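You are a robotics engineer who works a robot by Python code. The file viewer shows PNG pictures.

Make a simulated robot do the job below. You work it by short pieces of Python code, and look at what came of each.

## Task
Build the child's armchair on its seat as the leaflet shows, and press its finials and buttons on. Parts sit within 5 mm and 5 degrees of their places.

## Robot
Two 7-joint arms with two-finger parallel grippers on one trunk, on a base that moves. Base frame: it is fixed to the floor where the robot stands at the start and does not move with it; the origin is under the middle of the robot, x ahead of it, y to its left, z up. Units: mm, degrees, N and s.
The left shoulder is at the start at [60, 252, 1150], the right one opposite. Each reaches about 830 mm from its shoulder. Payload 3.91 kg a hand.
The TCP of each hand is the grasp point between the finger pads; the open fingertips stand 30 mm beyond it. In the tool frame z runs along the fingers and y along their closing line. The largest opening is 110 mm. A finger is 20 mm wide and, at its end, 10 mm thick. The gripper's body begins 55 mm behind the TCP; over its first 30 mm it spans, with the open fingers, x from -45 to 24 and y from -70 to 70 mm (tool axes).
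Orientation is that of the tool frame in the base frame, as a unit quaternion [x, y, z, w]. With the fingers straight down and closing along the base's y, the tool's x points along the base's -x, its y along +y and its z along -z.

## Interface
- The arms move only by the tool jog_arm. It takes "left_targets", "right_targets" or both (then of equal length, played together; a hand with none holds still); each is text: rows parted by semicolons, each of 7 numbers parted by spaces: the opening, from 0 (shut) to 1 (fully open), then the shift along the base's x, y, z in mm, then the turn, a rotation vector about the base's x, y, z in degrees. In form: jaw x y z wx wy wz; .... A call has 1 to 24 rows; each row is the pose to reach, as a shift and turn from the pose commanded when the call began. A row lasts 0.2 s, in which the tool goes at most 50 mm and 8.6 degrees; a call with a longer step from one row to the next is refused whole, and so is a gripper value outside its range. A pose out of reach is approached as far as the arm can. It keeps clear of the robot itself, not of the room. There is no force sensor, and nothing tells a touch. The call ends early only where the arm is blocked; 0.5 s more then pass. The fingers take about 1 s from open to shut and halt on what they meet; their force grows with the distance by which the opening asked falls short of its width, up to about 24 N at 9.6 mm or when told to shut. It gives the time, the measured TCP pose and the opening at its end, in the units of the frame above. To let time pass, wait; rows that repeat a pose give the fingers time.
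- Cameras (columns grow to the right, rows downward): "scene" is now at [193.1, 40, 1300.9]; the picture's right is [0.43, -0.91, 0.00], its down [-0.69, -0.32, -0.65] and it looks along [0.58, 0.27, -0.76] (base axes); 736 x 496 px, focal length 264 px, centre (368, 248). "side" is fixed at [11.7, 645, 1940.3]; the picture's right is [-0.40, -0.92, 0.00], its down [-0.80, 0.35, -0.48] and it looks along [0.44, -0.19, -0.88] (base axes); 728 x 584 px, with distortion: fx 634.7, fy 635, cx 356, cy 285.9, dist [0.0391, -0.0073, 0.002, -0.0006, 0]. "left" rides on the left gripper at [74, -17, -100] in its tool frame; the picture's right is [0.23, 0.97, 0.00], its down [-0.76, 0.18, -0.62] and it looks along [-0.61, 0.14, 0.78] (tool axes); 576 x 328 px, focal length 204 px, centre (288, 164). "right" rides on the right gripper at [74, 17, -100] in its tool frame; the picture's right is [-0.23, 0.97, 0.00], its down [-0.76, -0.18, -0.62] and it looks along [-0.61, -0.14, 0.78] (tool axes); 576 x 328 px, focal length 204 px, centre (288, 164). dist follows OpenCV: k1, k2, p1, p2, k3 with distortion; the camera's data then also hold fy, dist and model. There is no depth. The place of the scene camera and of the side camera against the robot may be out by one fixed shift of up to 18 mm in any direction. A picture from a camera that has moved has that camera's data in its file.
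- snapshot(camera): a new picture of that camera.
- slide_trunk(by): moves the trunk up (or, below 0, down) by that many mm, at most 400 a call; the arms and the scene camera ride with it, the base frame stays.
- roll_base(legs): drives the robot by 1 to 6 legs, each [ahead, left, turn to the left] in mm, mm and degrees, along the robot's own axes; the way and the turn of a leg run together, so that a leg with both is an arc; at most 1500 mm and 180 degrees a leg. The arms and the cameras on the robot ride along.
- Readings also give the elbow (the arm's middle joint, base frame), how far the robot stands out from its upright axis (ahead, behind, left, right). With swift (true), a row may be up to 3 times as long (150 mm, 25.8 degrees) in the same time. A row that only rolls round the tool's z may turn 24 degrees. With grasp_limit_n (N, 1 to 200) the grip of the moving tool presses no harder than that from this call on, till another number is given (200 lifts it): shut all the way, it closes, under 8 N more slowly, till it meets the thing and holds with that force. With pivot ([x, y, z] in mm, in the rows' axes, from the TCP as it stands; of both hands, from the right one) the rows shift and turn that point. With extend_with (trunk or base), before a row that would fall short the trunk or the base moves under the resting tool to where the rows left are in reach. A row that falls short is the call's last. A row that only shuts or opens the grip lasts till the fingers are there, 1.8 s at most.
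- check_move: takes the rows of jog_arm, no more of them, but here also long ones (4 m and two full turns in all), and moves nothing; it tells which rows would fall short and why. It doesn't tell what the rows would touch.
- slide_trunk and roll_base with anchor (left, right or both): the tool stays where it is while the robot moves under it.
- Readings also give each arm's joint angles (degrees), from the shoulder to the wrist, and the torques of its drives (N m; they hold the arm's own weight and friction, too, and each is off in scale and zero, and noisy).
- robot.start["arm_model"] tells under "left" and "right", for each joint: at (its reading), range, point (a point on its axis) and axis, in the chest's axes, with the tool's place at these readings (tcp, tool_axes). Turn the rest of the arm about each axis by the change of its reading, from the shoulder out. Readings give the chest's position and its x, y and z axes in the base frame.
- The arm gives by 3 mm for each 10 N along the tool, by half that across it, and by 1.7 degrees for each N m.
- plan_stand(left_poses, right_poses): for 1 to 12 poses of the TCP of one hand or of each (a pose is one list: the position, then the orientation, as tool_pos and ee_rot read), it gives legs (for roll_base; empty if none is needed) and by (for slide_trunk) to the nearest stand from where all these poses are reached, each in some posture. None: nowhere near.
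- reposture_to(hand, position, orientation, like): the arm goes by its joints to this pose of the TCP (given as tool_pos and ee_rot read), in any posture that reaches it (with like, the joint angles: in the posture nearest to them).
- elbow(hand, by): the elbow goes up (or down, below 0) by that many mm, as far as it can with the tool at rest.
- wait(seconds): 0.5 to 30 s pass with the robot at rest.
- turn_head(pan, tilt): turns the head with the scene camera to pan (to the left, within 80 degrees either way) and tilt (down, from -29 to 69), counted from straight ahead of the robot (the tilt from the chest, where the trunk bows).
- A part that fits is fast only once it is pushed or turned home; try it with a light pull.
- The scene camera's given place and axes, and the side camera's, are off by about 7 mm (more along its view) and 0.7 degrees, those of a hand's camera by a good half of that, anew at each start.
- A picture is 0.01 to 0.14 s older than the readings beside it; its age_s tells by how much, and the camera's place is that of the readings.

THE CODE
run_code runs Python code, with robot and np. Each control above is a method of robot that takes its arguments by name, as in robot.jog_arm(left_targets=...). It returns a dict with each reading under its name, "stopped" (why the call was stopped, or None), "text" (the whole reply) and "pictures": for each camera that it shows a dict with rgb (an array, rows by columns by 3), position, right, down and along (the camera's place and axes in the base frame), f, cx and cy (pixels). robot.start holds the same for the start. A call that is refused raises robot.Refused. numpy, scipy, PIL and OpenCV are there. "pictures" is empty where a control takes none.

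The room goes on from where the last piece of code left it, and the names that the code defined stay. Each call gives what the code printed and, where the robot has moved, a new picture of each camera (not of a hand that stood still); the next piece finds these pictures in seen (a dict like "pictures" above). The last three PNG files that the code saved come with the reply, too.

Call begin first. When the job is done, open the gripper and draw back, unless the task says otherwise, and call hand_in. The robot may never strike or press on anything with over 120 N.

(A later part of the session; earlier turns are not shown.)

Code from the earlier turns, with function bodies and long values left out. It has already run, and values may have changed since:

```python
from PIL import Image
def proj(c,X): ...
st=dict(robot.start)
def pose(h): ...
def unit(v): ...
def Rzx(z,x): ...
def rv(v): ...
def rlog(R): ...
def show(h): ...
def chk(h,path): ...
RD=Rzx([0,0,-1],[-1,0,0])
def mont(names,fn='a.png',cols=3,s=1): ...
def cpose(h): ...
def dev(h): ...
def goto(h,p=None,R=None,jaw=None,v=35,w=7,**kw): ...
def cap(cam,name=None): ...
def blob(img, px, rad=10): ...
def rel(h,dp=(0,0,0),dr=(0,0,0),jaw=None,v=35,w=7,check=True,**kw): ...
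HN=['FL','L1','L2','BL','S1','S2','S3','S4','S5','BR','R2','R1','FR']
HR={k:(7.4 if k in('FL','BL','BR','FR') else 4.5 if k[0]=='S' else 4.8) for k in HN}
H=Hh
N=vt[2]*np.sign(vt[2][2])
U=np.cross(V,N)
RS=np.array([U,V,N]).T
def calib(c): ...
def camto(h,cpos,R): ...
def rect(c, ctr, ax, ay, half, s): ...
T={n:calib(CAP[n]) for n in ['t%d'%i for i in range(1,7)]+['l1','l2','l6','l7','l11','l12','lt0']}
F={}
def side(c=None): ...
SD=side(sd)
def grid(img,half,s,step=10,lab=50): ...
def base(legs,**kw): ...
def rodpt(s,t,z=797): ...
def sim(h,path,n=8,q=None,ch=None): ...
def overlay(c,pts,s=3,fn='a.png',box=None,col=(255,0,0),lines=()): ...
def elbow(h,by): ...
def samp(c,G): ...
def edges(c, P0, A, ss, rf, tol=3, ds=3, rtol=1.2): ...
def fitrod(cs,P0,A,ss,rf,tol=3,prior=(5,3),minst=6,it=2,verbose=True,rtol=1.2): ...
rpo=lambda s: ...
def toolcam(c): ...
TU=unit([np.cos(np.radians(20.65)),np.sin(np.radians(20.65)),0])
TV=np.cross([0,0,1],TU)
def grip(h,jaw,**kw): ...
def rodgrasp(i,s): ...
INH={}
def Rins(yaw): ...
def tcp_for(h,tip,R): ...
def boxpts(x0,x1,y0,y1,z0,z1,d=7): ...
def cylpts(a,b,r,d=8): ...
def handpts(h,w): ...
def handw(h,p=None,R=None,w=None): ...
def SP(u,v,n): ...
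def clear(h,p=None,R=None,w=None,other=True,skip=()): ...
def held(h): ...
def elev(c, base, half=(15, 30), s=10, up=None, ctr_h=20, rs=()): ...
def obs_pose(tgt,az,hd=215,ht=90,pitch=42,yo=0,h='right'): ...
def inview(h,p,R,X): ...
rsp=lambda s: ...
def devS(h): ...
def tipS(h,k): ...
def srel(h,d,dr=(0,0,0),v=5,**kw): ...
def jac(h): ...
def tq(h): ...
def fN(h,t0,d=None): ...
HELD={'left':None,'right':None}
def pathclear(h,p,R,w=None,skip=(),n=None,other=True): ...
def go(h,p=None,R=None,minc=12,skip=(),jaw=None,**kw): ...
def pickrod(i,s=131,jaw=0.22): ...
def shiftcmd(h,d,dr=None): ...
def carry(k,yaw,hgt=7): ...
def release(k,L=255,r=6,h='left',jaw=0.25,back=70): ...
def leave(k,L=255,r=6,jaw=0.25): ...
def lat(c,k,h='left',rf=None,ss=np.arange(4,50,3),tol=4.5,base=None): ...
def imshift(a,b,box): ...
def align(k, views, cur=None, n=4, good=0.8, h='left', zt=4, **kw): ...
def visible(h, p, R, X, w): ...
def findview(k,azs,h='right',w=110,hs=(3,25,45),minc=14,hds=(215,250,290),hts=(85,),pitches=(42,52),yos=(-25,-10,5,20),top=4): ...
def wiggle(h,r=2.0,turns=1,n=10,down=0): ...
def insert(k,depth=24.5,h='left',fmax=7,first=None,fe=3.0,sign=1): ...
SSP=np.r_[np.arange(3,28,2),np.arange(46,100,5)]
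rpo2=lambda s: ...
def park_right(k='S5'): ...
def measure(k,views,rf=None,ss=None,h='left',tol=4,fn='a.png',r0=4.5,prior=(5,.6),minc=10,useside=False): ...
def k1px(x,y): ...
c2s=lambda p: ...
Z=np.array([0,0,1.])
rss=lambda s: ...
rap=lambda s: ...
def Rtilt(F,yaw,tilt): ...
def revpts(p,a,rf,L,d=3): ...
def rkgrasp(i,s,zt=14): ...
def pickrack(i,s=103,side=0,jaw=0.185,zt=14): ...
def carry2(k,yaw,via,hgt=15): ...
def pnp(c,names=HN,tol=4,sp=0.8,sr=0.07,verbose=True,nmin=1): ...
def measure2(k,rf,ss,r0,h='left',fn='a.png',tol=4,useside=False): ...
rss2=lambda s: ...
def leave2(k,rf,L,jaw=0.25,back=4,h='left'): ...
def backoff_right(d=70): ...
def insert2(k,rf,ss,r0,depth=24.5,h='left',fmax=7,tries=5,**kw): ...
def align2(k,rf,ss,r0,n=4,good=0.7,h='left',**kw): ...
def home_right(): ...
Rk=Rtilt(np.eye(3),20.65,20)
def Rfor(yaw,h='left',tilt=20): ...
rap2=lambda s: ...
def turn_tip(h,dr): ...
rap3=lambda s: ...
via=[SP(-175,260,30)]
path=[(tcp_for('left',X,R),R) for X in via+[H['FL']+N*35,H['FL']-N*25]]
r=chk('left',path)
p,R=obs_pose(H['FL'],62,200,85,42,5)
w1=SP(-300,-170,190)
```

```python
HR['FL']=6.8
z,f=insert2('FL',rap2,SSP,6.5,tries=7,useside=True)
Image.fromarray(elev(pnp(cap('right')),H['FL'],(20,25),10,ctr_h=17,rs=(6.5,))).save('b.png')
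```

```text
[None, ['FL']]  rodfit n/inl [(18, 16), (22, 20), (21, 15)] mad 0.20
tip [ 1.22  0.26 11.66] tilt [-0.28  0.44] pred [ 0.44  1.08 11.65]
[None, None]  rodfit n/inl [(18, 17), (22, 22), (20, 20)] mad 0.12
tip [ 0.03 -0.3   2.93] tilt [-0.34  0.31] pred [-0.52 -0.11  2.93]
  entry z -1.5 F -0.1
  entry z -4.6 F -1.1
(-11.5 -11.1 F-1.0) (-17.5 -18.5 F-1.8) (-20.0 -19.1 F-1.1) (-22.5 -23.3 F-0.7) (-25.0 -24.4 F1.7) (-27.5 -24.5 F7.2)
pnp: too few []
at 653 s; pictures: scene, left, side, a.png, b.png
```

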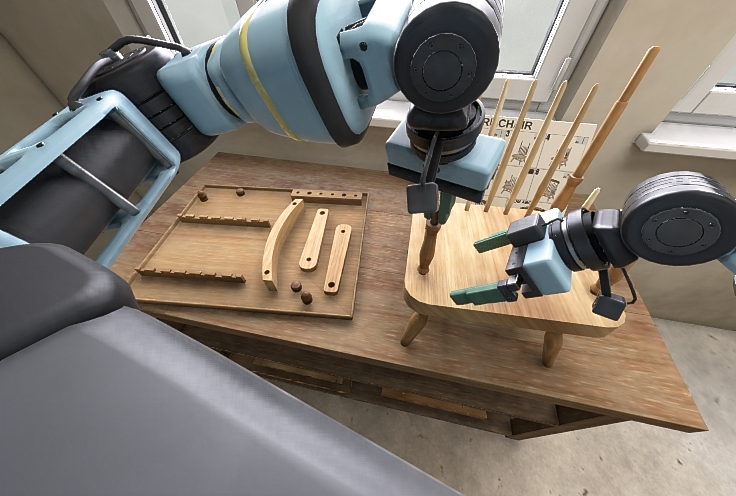

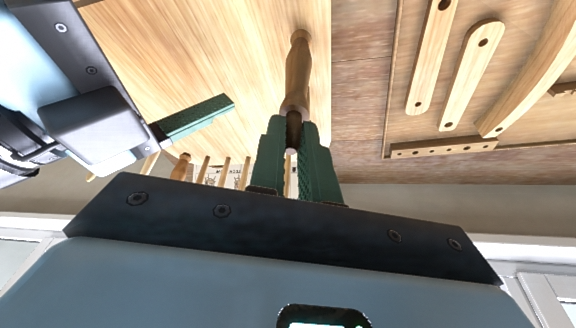

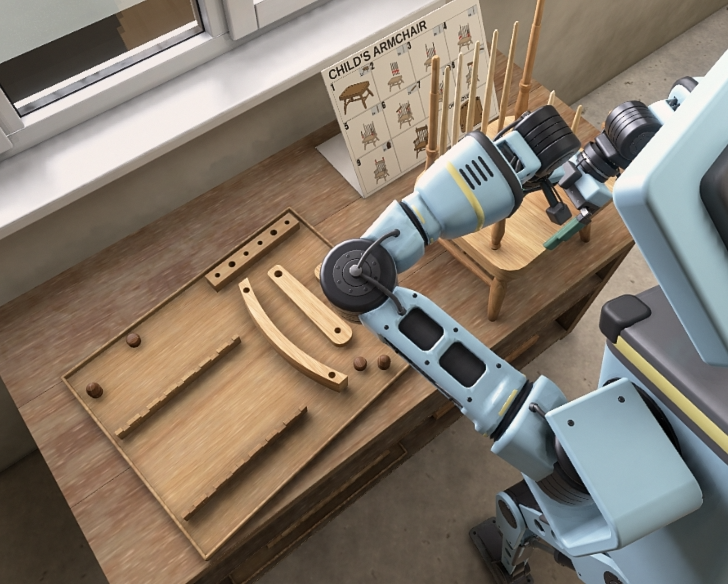

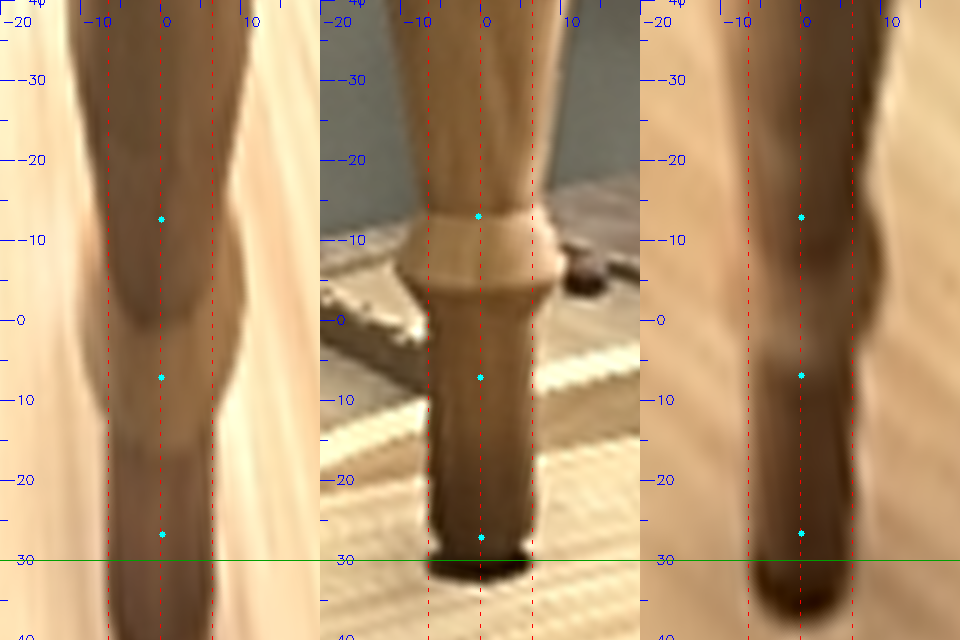

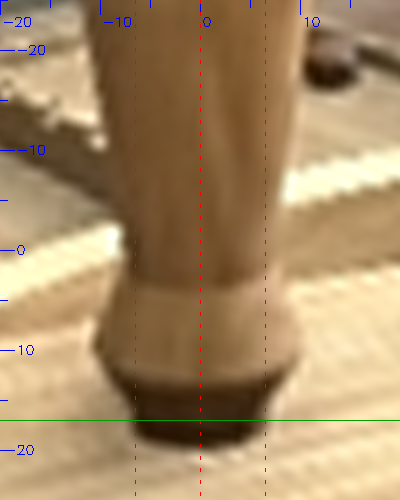

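```python
p,R=cpose('right');print(go('right',p+N*60-U*20,R),go('right',w1,R))
leave2('FL',rap3,169,back=2)
print(go('left',[520,420,1130],Rk))
go('left',[590,450,960],rv([0,0,20])@rv([0,0,0])@RD,jaw=1.0);T['a1']=calib(cap('left','a1'))
go('left',[540,430,940],rv([0,0,20])@rv([0,10,0])@RD);T['a2']=calib(cap('left','a2'))
ctr=np.array([575,470,783.7])
Image.fromarray(grid(rect(T['a2'],ctr,TU,-TV,(170,110),5),(170,110),5)).save('a.png')
Image.fromarray(grid(rect(SD,ctr,TU,-TV,(170,110),4),(170,110),4)).save('b.png')
```

```text
{'left': 26, 'seat': 53, 'leftheld': 65} {'FR': 34, 'left': 45, 'leftheld': 84}
width 27.5 None []
{'L1': 63}
{'FL': 37, 'L1': 80}
{'FL': 69}
at 664 s; pictures: scene, right, left, side, a.png, b.png
```

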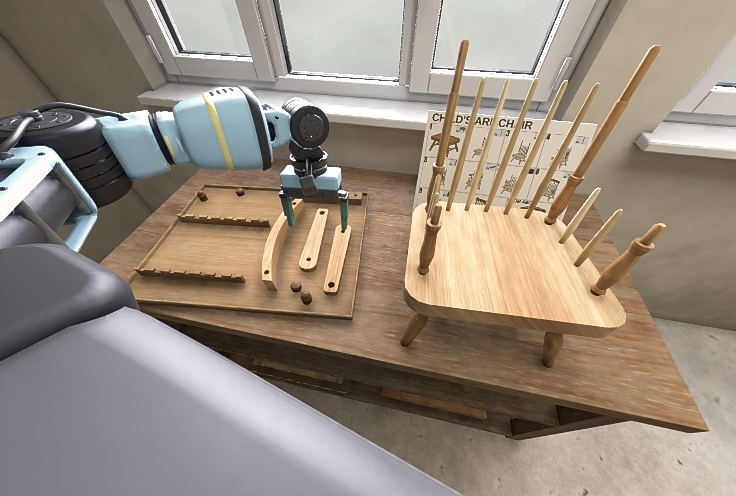

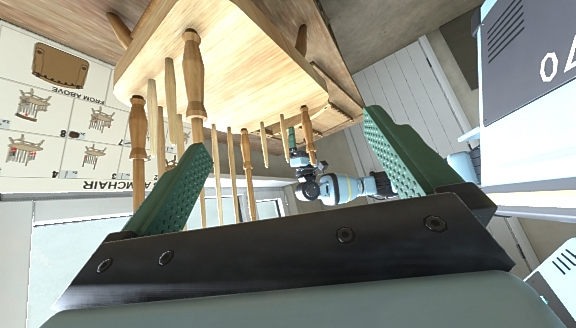

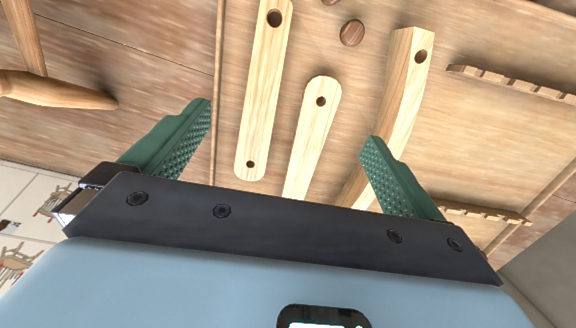

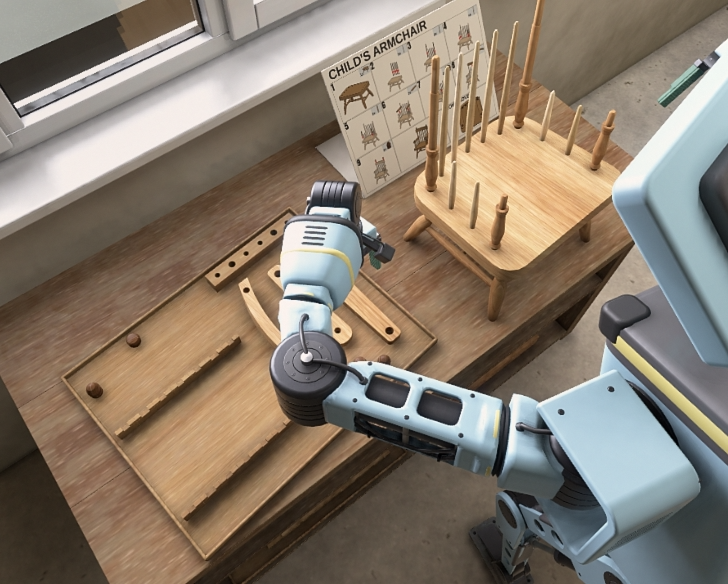

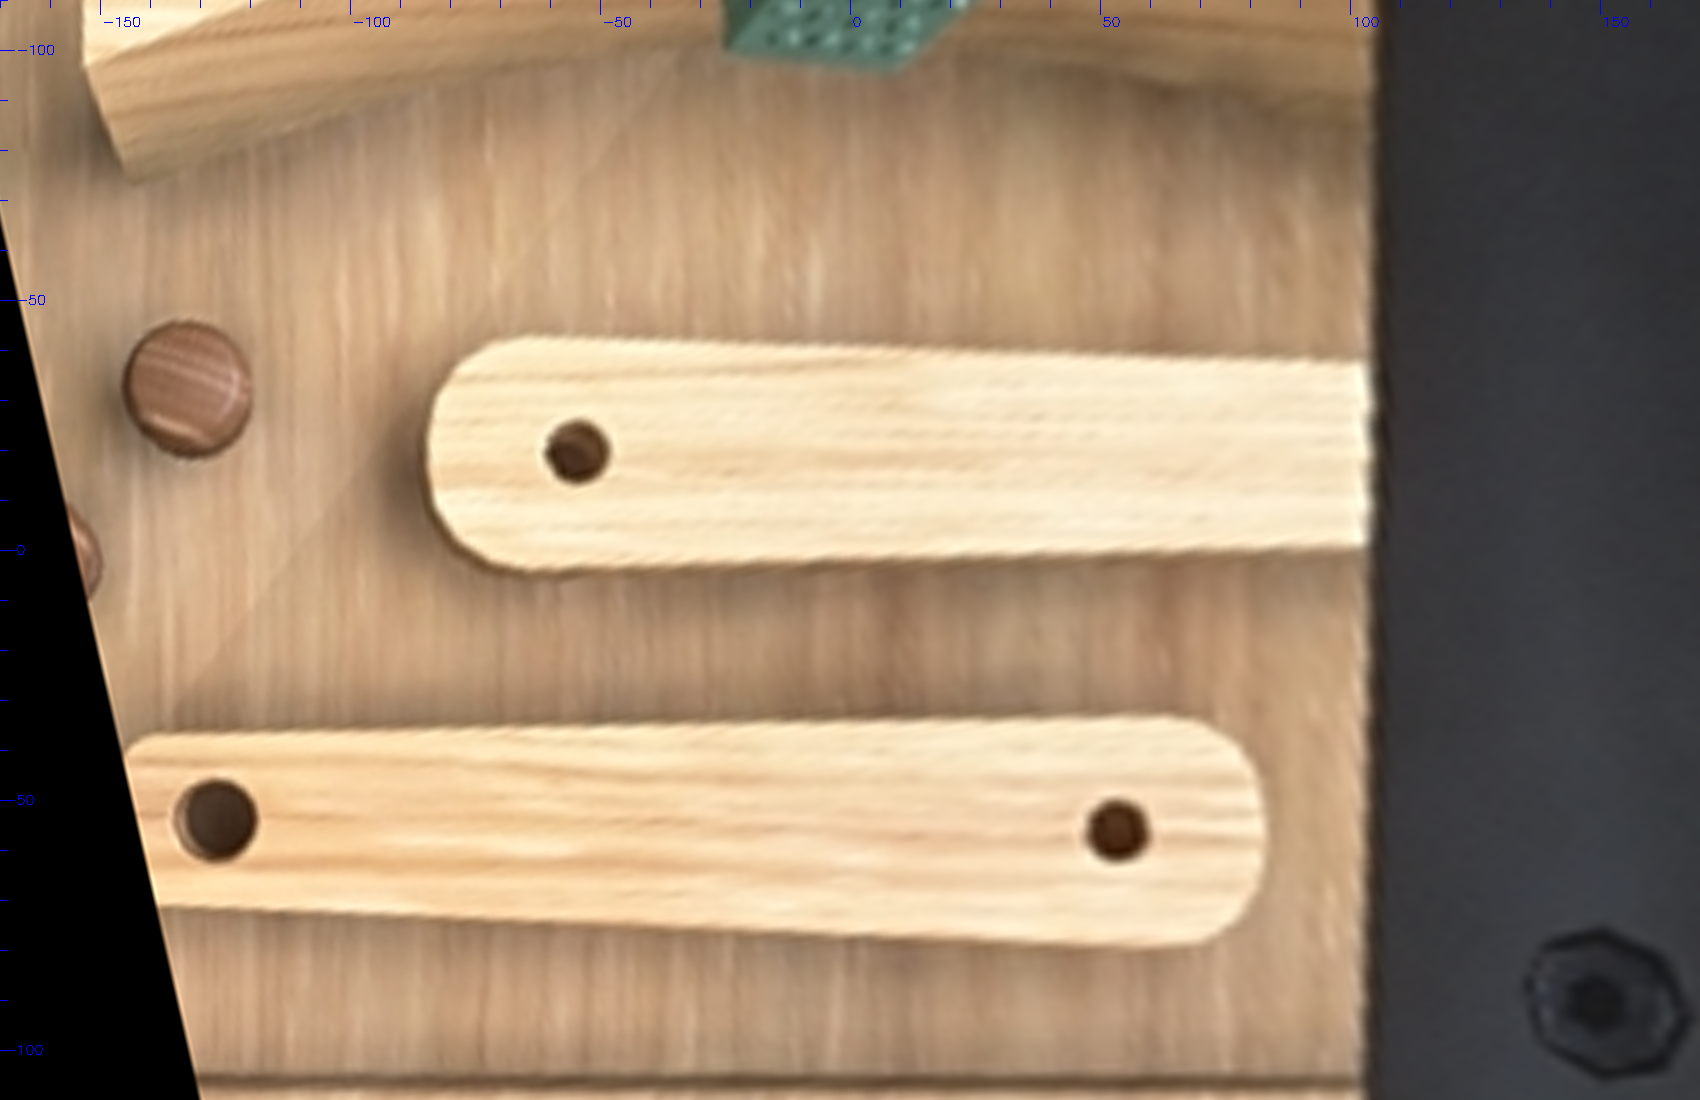

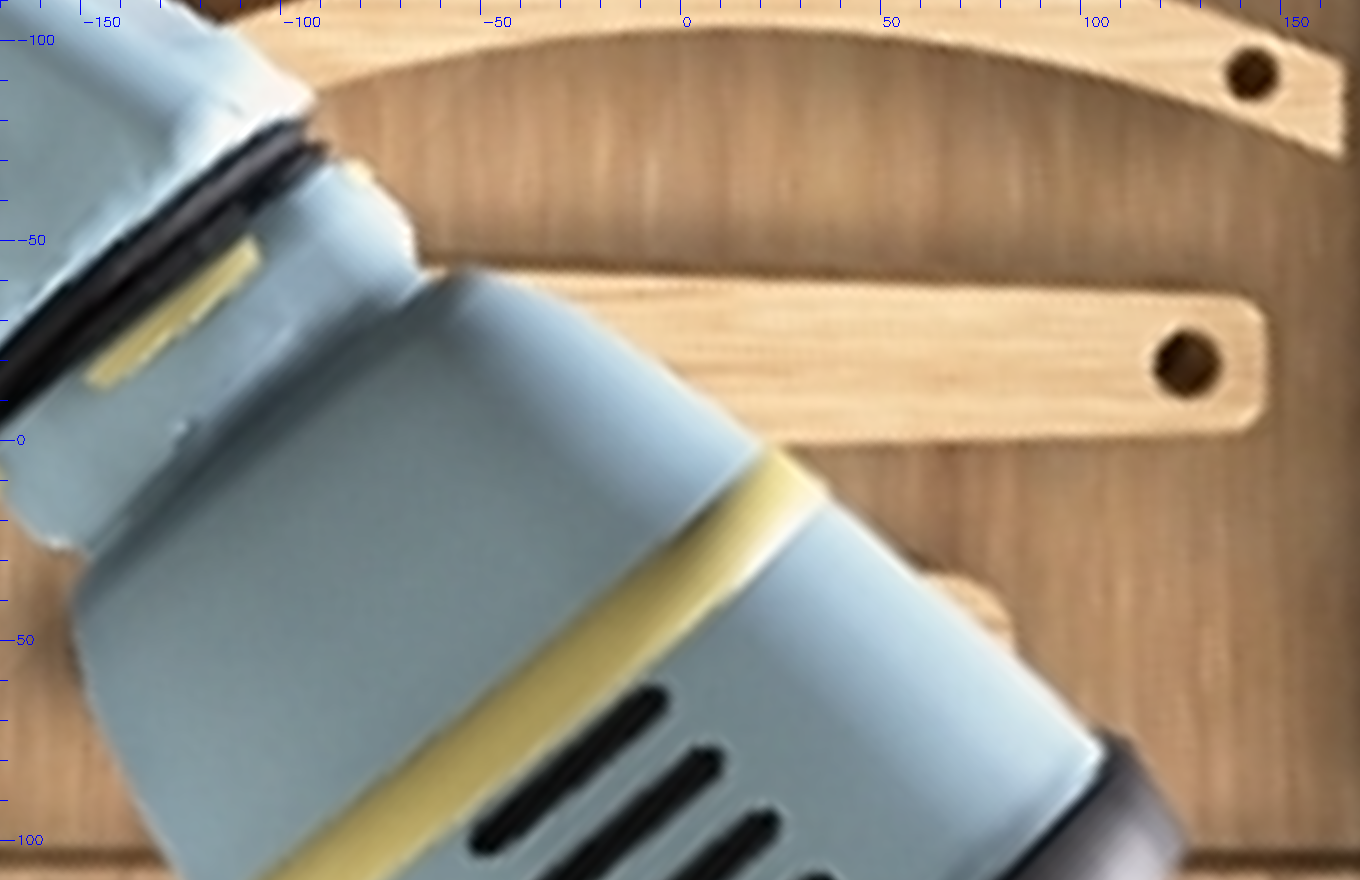

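```python
def lookat(h,cpos,tgt,row=22,yo=0):
    # camera below the hand, target 'row' degrees off the finger direction
    d=(np.array(tgt)-cpos);az=np.degrees(np.arctan2(d[1],d[0]));dep=np.degrees(np.arctan2(-d[2],np.hypot(d[0],d[1])))
    R=rv([0,0,az+yo])@rv([0,-(90-dep-row),0])@RD;return camto(h,cpos,R),R
VW=[]
def shot(h,name):
    c=calib(cap(h,name));VW.append(c);return c
shot('right','u0')
for i,(cp_,tg) in enumerate([(SP(-330,-250,170),SP(-40,-60,150)),(SP(-120,-400,170),SP(-40,-60,150))]):
    p,R=lookat('right',cp_,tg,yo=5);print(go('right',p,R));shot('right','ur%d'%i)
print(go('left',[520,480,1100],rv([0,-40,0])@RD))
for i,(cp_,tg) in enumerate([(SP(-130,400,170),SP(-40,60,150)),(SP(-300,300,180),SP(-40,60,150))]):
    p,R=lookat('left',cp_,tg,yo=-5);print(go('left',p,R));shot('left','ul%d'%i)
mont([c['rgb'][::-1,::-1][100:] for c in VW],cols=2,s=1.4)
```

```text
{'FR': 60}
Traceback (most recent call last):
  File "code94", line 11, in <module>
    p,R=lookat('right',cp_,tg,yo=5);print(go('right',p,R));shot('right','ur%d'%i)
                                          ~~^^^^^^^^^^^^^
  File "code44", line 22, in go
    r=goto(h,p,R,jaw=jaw,**kw);return cl
  File "code6", line 28, in goto
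    return rel(h,dp,dr,jaw,v,w,**kw)
  File "code11", line 9, in rel
    if 'every row is in reach' not in rc['text']: raise RuntimeError('check: '+rc['text'])
                                                  ^^^^^^^^^^^^^^^^^^^^^^^^^^^^^^^^^^^^^^^^
RuntimeError: check: right hand would fall short: row 6, 7 (row 6: the arm is stretched; short by 8.0 mm and 2.0 degrees; no clear posture reaches the last pose from here; it does with the base 100.0 mm ahead and 0.0 to the left and the trunk moved by -150.0; it does with the tool turned by [2.0, -13.0, -27.0] degrees about the base axes; with extend_with the robot looks for a place from which the rows are in reach)
at 666 s; pictures: scene, right, side
```

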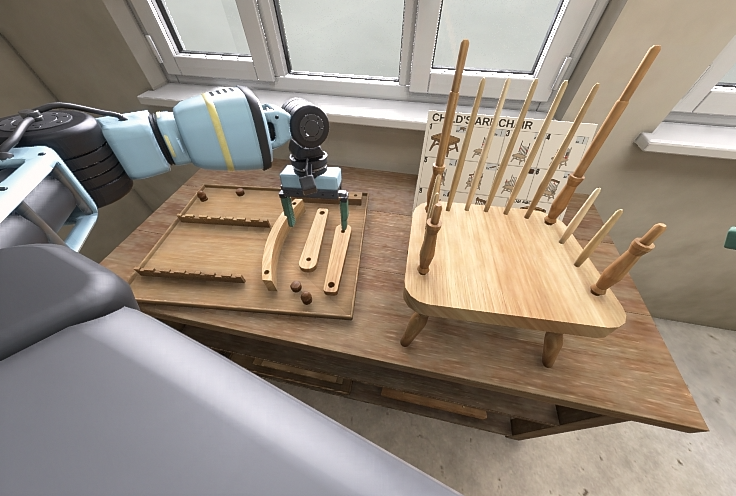

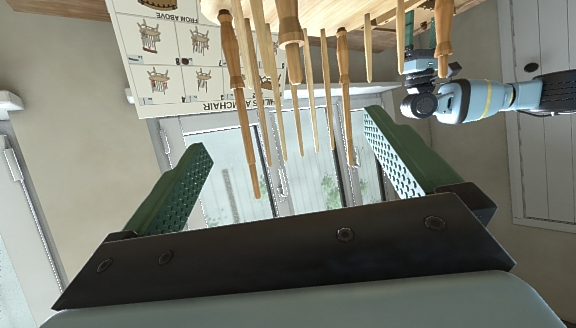

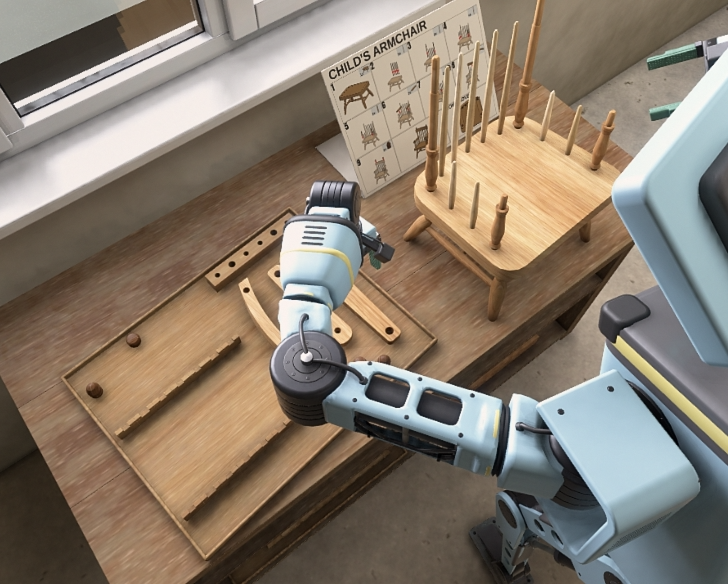

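```python
p,R=lookat('right',SP(-210,-370,170),SP(-40,-60,150),row=28,yo=-10);print(go('right',p,R));shot('right','ur1')
print(go('left',[520,480,1100],rv([0,-40,0])@RD))
for i,(cp_,tg) in enumerate([(SP(-150,400,170),SP(-40,60,150)),(SP(-300,300,180),SP(-40,60,150))]):
    p,R=lookat('left',cp_,tg,row=28,yo=10);print(go('left',p,R));shot('left','ul%d'%i)
mont([c['rgb'][::-1,::-1][100:] for c in VW],cols=2,s=1.4)
```

```text
{'FR': 45}
{}
{}
Traceback (most recent call last):
  File "code95", line 5, in <module>
    p,R=lookat('left',cp_,tg,row=28,yo=10);print(go('left',p,R));shot('left','ul%d'%i)
                                                 ~~^^^^^^^^^^^^
  File "code44", line 22, in go
    r=goto(h,p,R,jaw=jaw,**kw);return cl
  File "code6", line 28, in goto
    return rel(h,dp,dr,jaw,v,w,**kw)
  File "code11", line 9, in rel
    if 'every row is in reach' not in rc['text']: raise RuntimeError('check: '+rc['text'])
                                                  ^^^^^^^^^^^^^^^^^^^^^^^^^^^^^^^^^^^^^^^^
RuntimeError: check: left hand would fall short: row 5 (row 5: joint 4 at its end (1 is at the shoulder); short by 13.0 mm and 3.0 degrees; the last pose is in reach with the trunk moved by 50.0 mm; with extend_with the robot looks for a place from which the rows are in reach)
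at 671 s; pictures: scene, right, left, side
```

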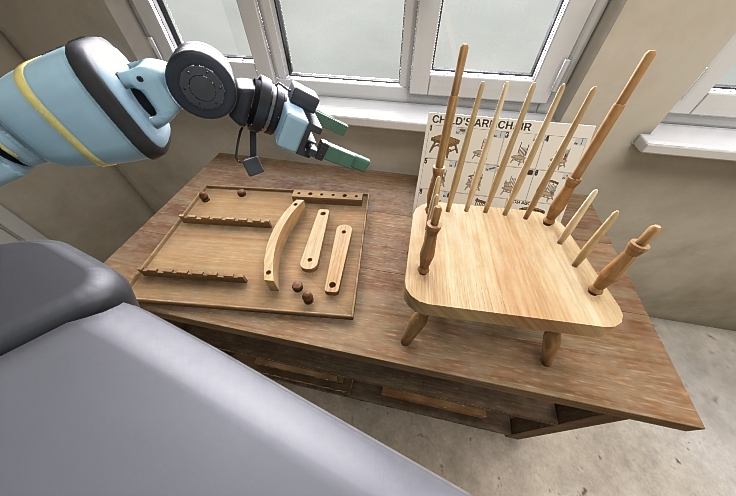

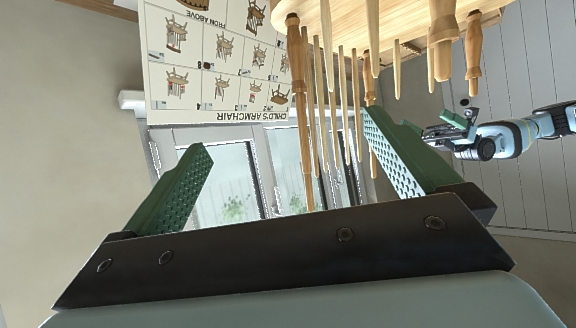

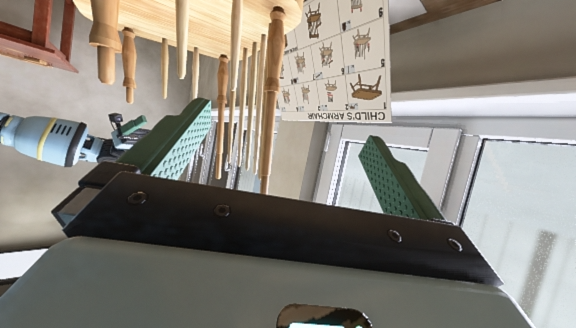

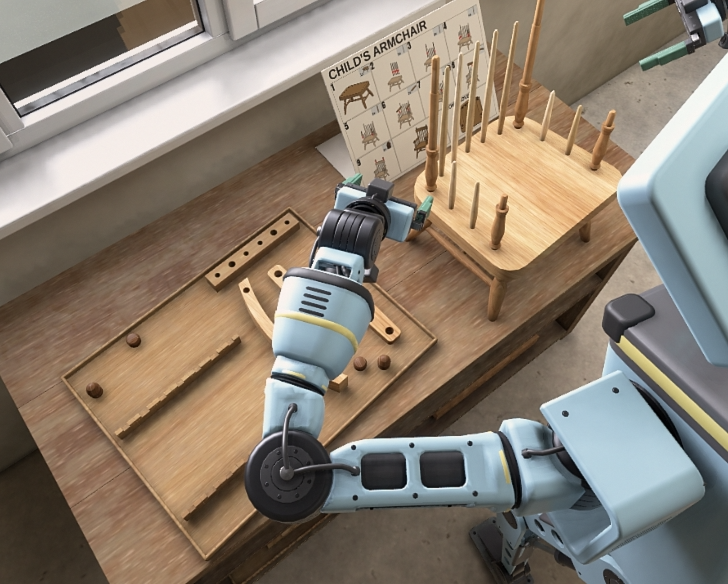

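```python
rpo3=lambda s: np.interp(s,[0,28,33,41,72,120,134,140,140.5,261,263,326],[7.4,7.4,11.5,8.7,12,8.5,11,11,7.5,7.5,5.5,5.5])
PROF={k:(rsp,np.arange(40,266,6),251) for k in('S1','S2','S3','S4','S5')}
PROF.update({k:(rss2,np.arange(36,140,4),123) for k in('L1','L2','R1','R2')})
PROF.update({k:(rap3,np.r_[np.arange(50,118,5),np.arange(143,165,3)],144) for k in('FL','FR')})
PROF.update({k:(rpo3,np.r_[np.arange(50,118,6),np.arange(150,256,6),np.arange(268,320,5)],301) for k in('BL','BR')})
AX={}
def fitups(cs,names):
    for k in names:
        rf,ss,top=PROF[k];a0=unit(N+U*np.radians(0.7)) if k not in AX else AX[k][1]
        p,a,ob=fitrod(cs,H[k]-N*12,a0,ss-13,lambda s:rf(s+13),tol=3.5,prior=(.15,2),verbose=False,it=3)
        AX[k]=(p,a);X=p+a*(top+12);e=(X-H[k])@RS
        res=np.array([(p+a*o[1]-o[2])@o[3] for o in ob]);print(k,'lean',np.degrees(a@RS)[:2],'tip off',e[:2],'n',len(ob),'mad %.2f'%np.median(np.abs(res)))
sc=side()
fitups(VW+[sc],HN)
ims=[]
for k in('BL','BR','S3'):
    for cc in(VW[1],VW[3],sc): ims.append(elev(cc,AX[k][0]+AX[k][1]*12,(15,50),6,up=AX[k][1],ctr_h=270))
mont(ims,cols=9)
```

```text
FL lean [ 0.11 -0.31] tip off [-0.27 -0.86] n 70 mad 0.20
L1 lean [ 0.63 -0.12] tip off [ 1.11 -0.63] n 77 mad 0.20
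L2 lean [1.27 0.13] tip off [ 1.84 -0.29] n 82 mad 0.20
BL lean [0.19 0.39] tip off [1.83 1.39] n 106 mad 0.48
S1 lean [0.46 0.08] tip off [2.03 0.06] n 114 mad 0.39
S2 lean [1.59 1.  ] tip off [6.   3.45] n 105 mad 0.59
S3 lean [0.59 0.45] tip off [2.09 1.26] n 97 mad 0.41
S4 lean [ 0.67 -0.06] tip off [ 2.85 -0.7 ] n 90 mad 0.29
S5 lean [0.81 0.17] tip off [3.23 0.39] n 96 mad 0.50
BR lean [0.59 0.22] tip off [3.27 0.9 ] n 138 mad 0.24
R2 lean [0.76 0.57] tip off [1.45 0.44] n 104 mad 0.30
R1 lean [0.74 1.82] tip off [1.23 2.48] n 79 mad 0.35
FR lean [ 0.28 -0.11] tip off [ 0.98 -1.28] n 67 mad 0.20
at 671 s; pictures: a.png
```

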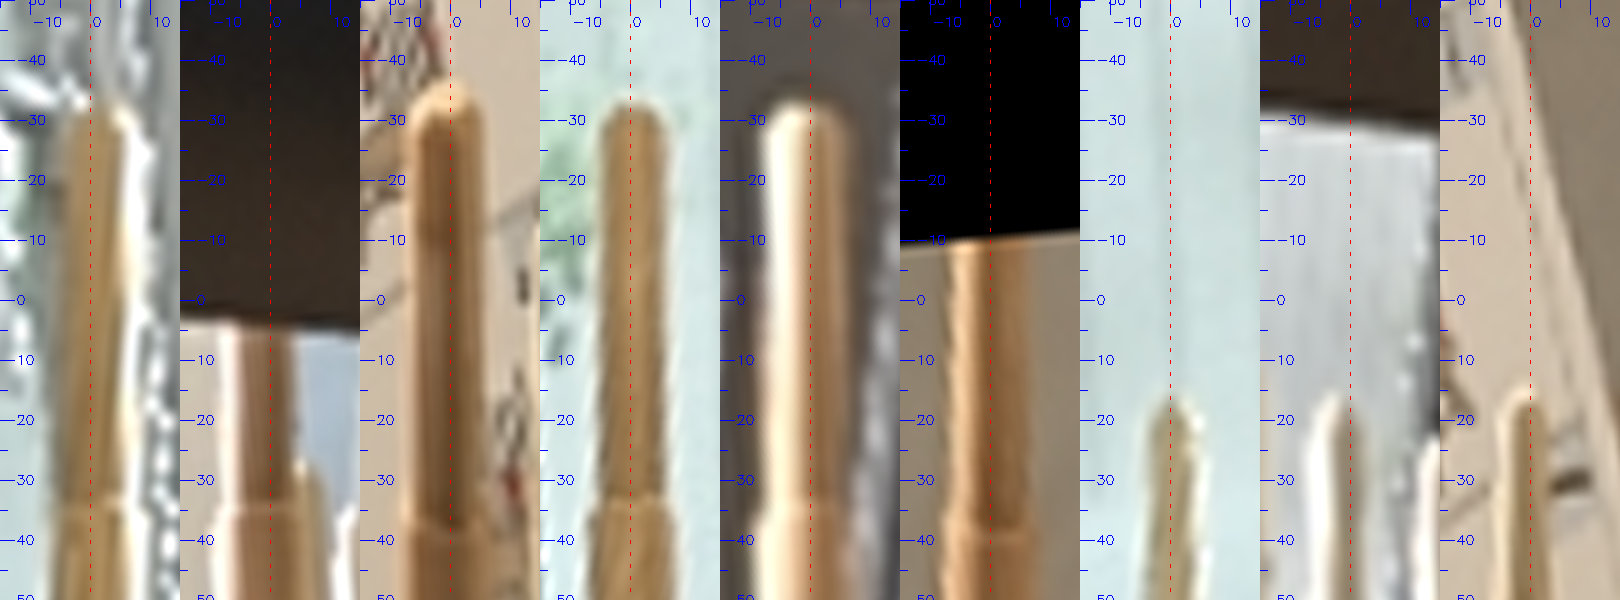

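```python
ZT=783.9;ZF=769.3;TH=ZT-ZF
def armframe(big,small):
    b=np.array([big[0],big[1],ZF]);ax=unit((small-big)*[1,1,0]);return b,np.array([ax,np.cross(Z,ax),Z]).T
A2=armframe(F['A2big'][0],F['A2small'][0]);A1=armframe(F['A1big'][0],F['A1small'][0])
TILT=35
def armgrasp(A,sg=109,zg=32.5):
    b,M=A;ax=M[:,0];zt=unit(-ax*np.sin(np.radians(TILT))-Z*np.cos(np.radians(TILT)))
    return b+ax*sg+Z*zg,Rzx(zt,ax)
ARMP=np.concatenate([boxpts(s,s+10,-(17+6*s/190),17+6*s/190,0,TH,5) for s in np.arange(-20,201,10)])
def armtarget(side_,n,off=(0,0),offF=(0,0)):
    b=H['B'+side_]+N*n+RS@np.r_[off,0];f=H['F'+side_]+N*n+RS@np.r_[offF,0];ax=unit(f-b);return b,np.array([ax,np.cross(N,ax),N]).T
def tool_for(B,inh): # B=(origin,axes) of the part; inh=(origin,axes) in the tool frame
    R=B[1]@inh[1].T;return B[0]-R@inh[0],R
def inh_of(B,P,R): return (B[0]-P)@R,R.T@B[1]
g,Rg=armgrasp(A2);inh=inh_of(A2,g,Rg)
path=[(g+Z*120,Rg),(g,Rg),(g+Z*150,Rg),(np.array([560,450,1250]),Rg),tool_for(armtarget('L',325),inh),tool_for(armtarget('L',115),inh)]
print(clear('left',g,Rg,58))
go('left',[520,480,1100],rv([0,-40,0])@RD)
sim('left',path,n=4);chk('left',path)
for p,R in path[-2:]: print(p,clear('left',p,R,42))
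```

```text
{'crest': 26, 'seat': 175, 'FL': 213, 'BL': 216}
[ 90.  65. -86. 105.  44. -65.  72.] err 0.0 margin 22 elbow [ 237.  630. 1144.]
[ 79.  58. -90.  93.  33. -53.  80.] err 0.0 margin 41 elbow [ 252.  608. 1095.]
[ 93.  66. -85. 107.  47. -68.  70.] err 0.0 margin 37 elbow [ 234.  633. 1153.]
[ 123.   57.  -70.  105.   72. -103.   61.] err 0.0 margin 12 elbow [ 272.  607. 1255.]
[ 131.   19.  -71.   81.   78. -110.   70.] err 0.0 margin 5 elbow [ 377.  423. 1324.]
[112.  26. -81. 106.  65. -98.  87.] err 0.0 margin 8 elbow [ 389.  465. 1212.]
every row is in reach
[ 585.79  197.53 1306.48] {'BL': 85, 'S1': 126, 'S2': 142, 'S3': 165}
[ 564.81  191.13 1097.63] {'L1': 23, 'L2': 30, 'FL': 38, 'BL': 76}
at 673 s; pictures: scene, left, side
```

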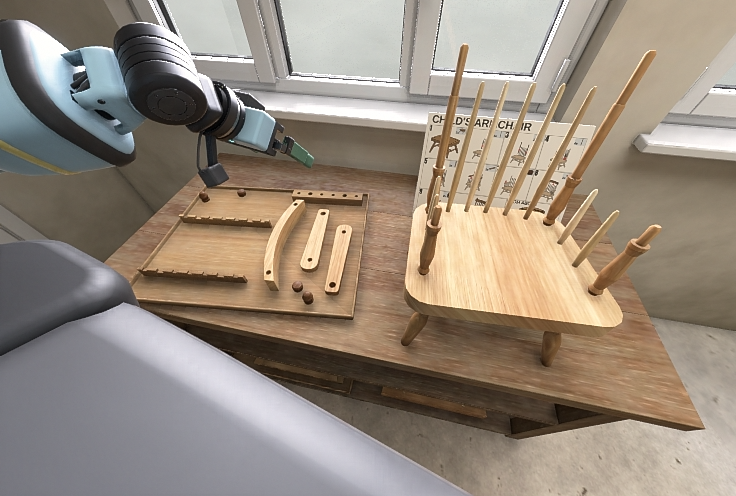

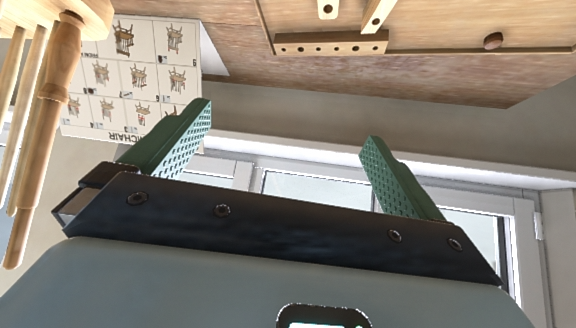

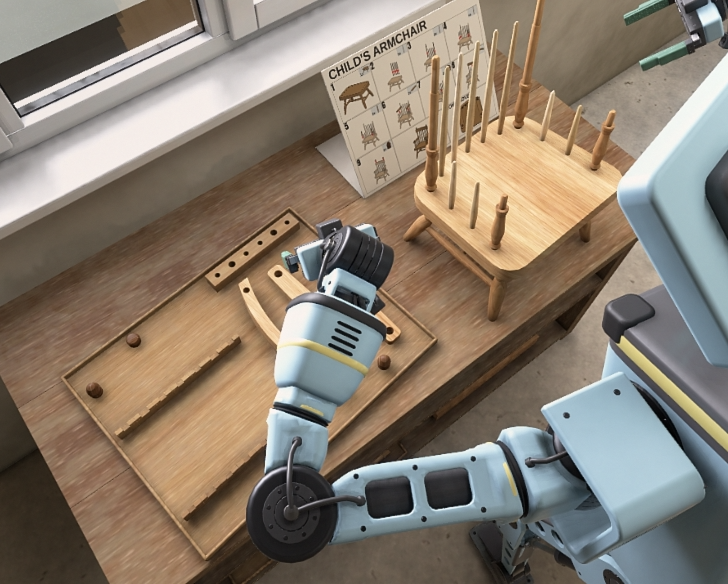

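```python
def pickarm(A,hole):
    g,Rg=armgrasp(A);ds=[]
    go('left',g+Z*100,Rg,jaw=0.53);ds.append(dev('left')[0])
    go('left',g+Z*40,Rg);ds.append(dev('left')[0])
    go('left',g+Z*12,Rg,v=12);ds.append(dev('left')[0]);print(np.array(ds));shiftcmd('left',np.mean(ds,0)*.9)
    t0=tq('left');goto('left',g+Z*4,Rg,v=5);c=calib(cap('left'));print(c['P']-g,fN('left',t0,Z))
    rel('left',[0,0,-(c['P']-g)[2]],v=4);c1=calib(cap('left'));print(c1['P']-g,fN('left',t0,Z))
    grip('left',0);c2=calib(cap('left'));P=(c1['P']+c2['P'])/2
    o,M=inh_of(A,P,c2['R']);print('inh',o,M[:,0])
    rel('left',[0,0,20],v=6);c3=calib(cap('left'));print('width',st['left_width'])
    for cc in(c1,c2,c3):
        X=cc['P']+cc['R']@(o+M[:,2]*TH);b=blob(cc['rgb'],proj(cc,X),14);print(proj(cc,X),b)
    HELD['left']=ARMP@M.T+o
    mont([cc['rgb'][:220,170:430] for cc in(c1,c2,c3)],s=2);return (o,M),c3
AH,c3=pickarm(A2,'A2big')
```

```text
[[-1.5  -0.76 -1.5 ]
 [ 0.6   1.34 -0.4 ]
 [ 2.   -1.16 -0.4 ]]
[ 1.87 -1.52 11.28] 15.030949408450322
[ 1.44 -0.19 10.78] 34.26547628436309
width 0.0 None []
inh [-59.55   1.81  99.35] [ 0.8 -0.  -0.6]
width 0.0
[277.75 156.76] None
[277.75 156.76] None
[277.75 156.76] None
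at 681 s; pictures: scene, left, side, a.png
```

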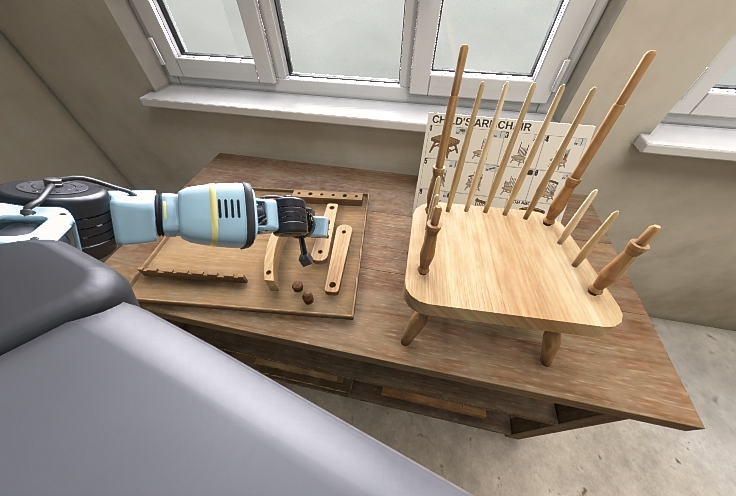

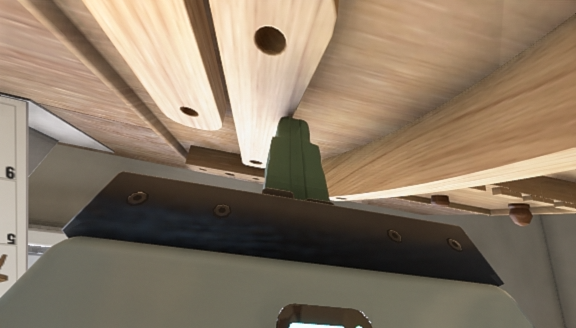

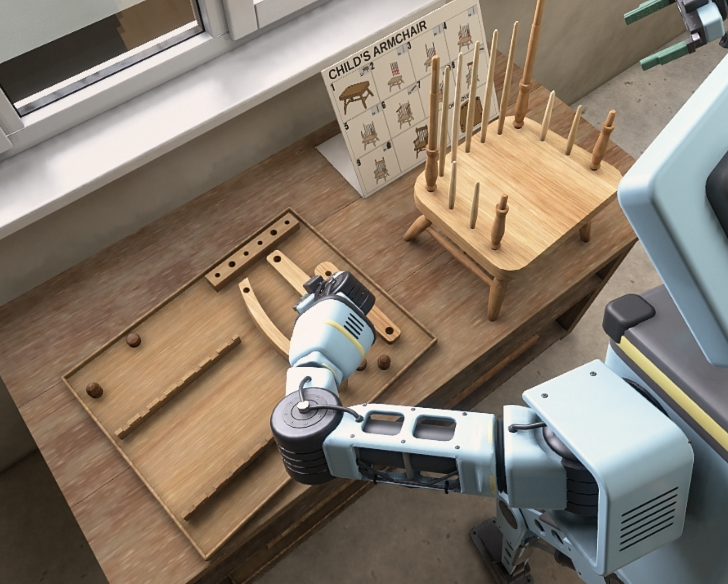

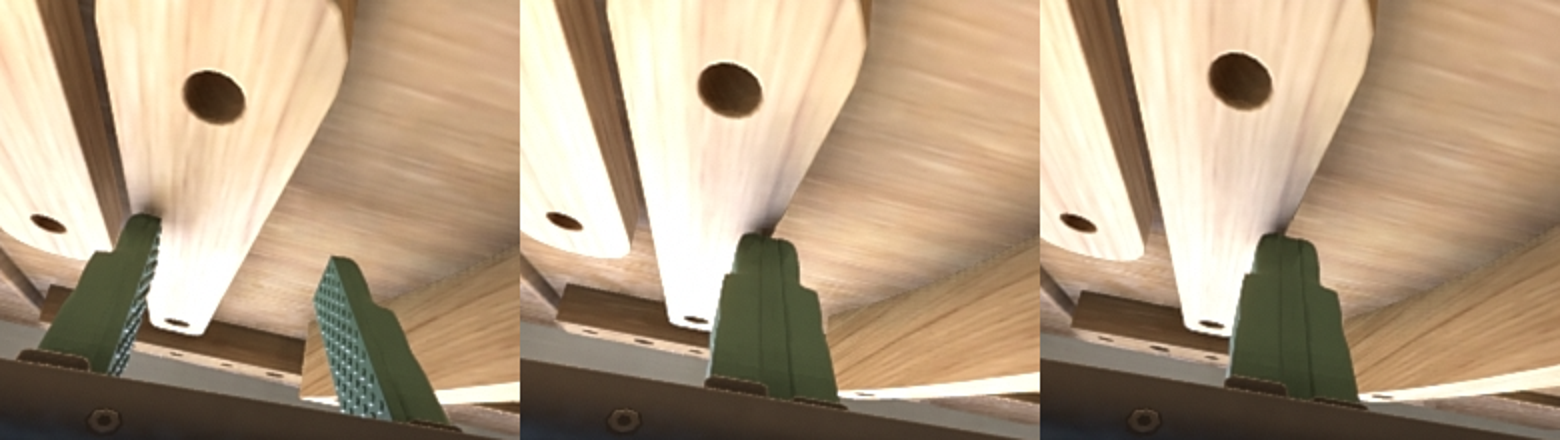

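```python
HELD['left']=None
show('left');print(dev('left'),cpose('left')[0]-armgrasp(A2)[0],rlog(cpose('left')[1]@armgrasp(A2)[1].T))
cc=calib(cap('left'))
im=overlay(cc,[F[k][0] for k in('A1small','A1big','A2big','A2small','Cfar','Cnear')],s=2.5,fn='b.png')
rel('left',[0,0,60],v=15)
go('left',[520,450,960],rv([0,0,20])@rv([0,0,0])@RD,jaw=1.0);T['a3']=calib(cap('left','a3'))
overlay(T['a3'],[F[k][0] for k in('A1small','A1big','A2big','A2small','Cfar','Cnear')],s=3,box=(100,0,576,220))
```

```text
left p [587.8 495.8 814.4] z [ 0.54  0.2  -0.82] x [-0.77 -0.28 -0.57] w 0.0 q [81.8, 58.7, -91.6, 93.9, 34.5, -52.7, 79.2] el [250.9, 610.8, 1103.7]
(array([ 2.9 ,  1.54, -0.12]), array([-0.19, -0.14, -0.23])) [ 0.    0.   12.72] [-0.  0. -0.]
at 684 s; pictures: scene, left, side, b.png, a.png
```

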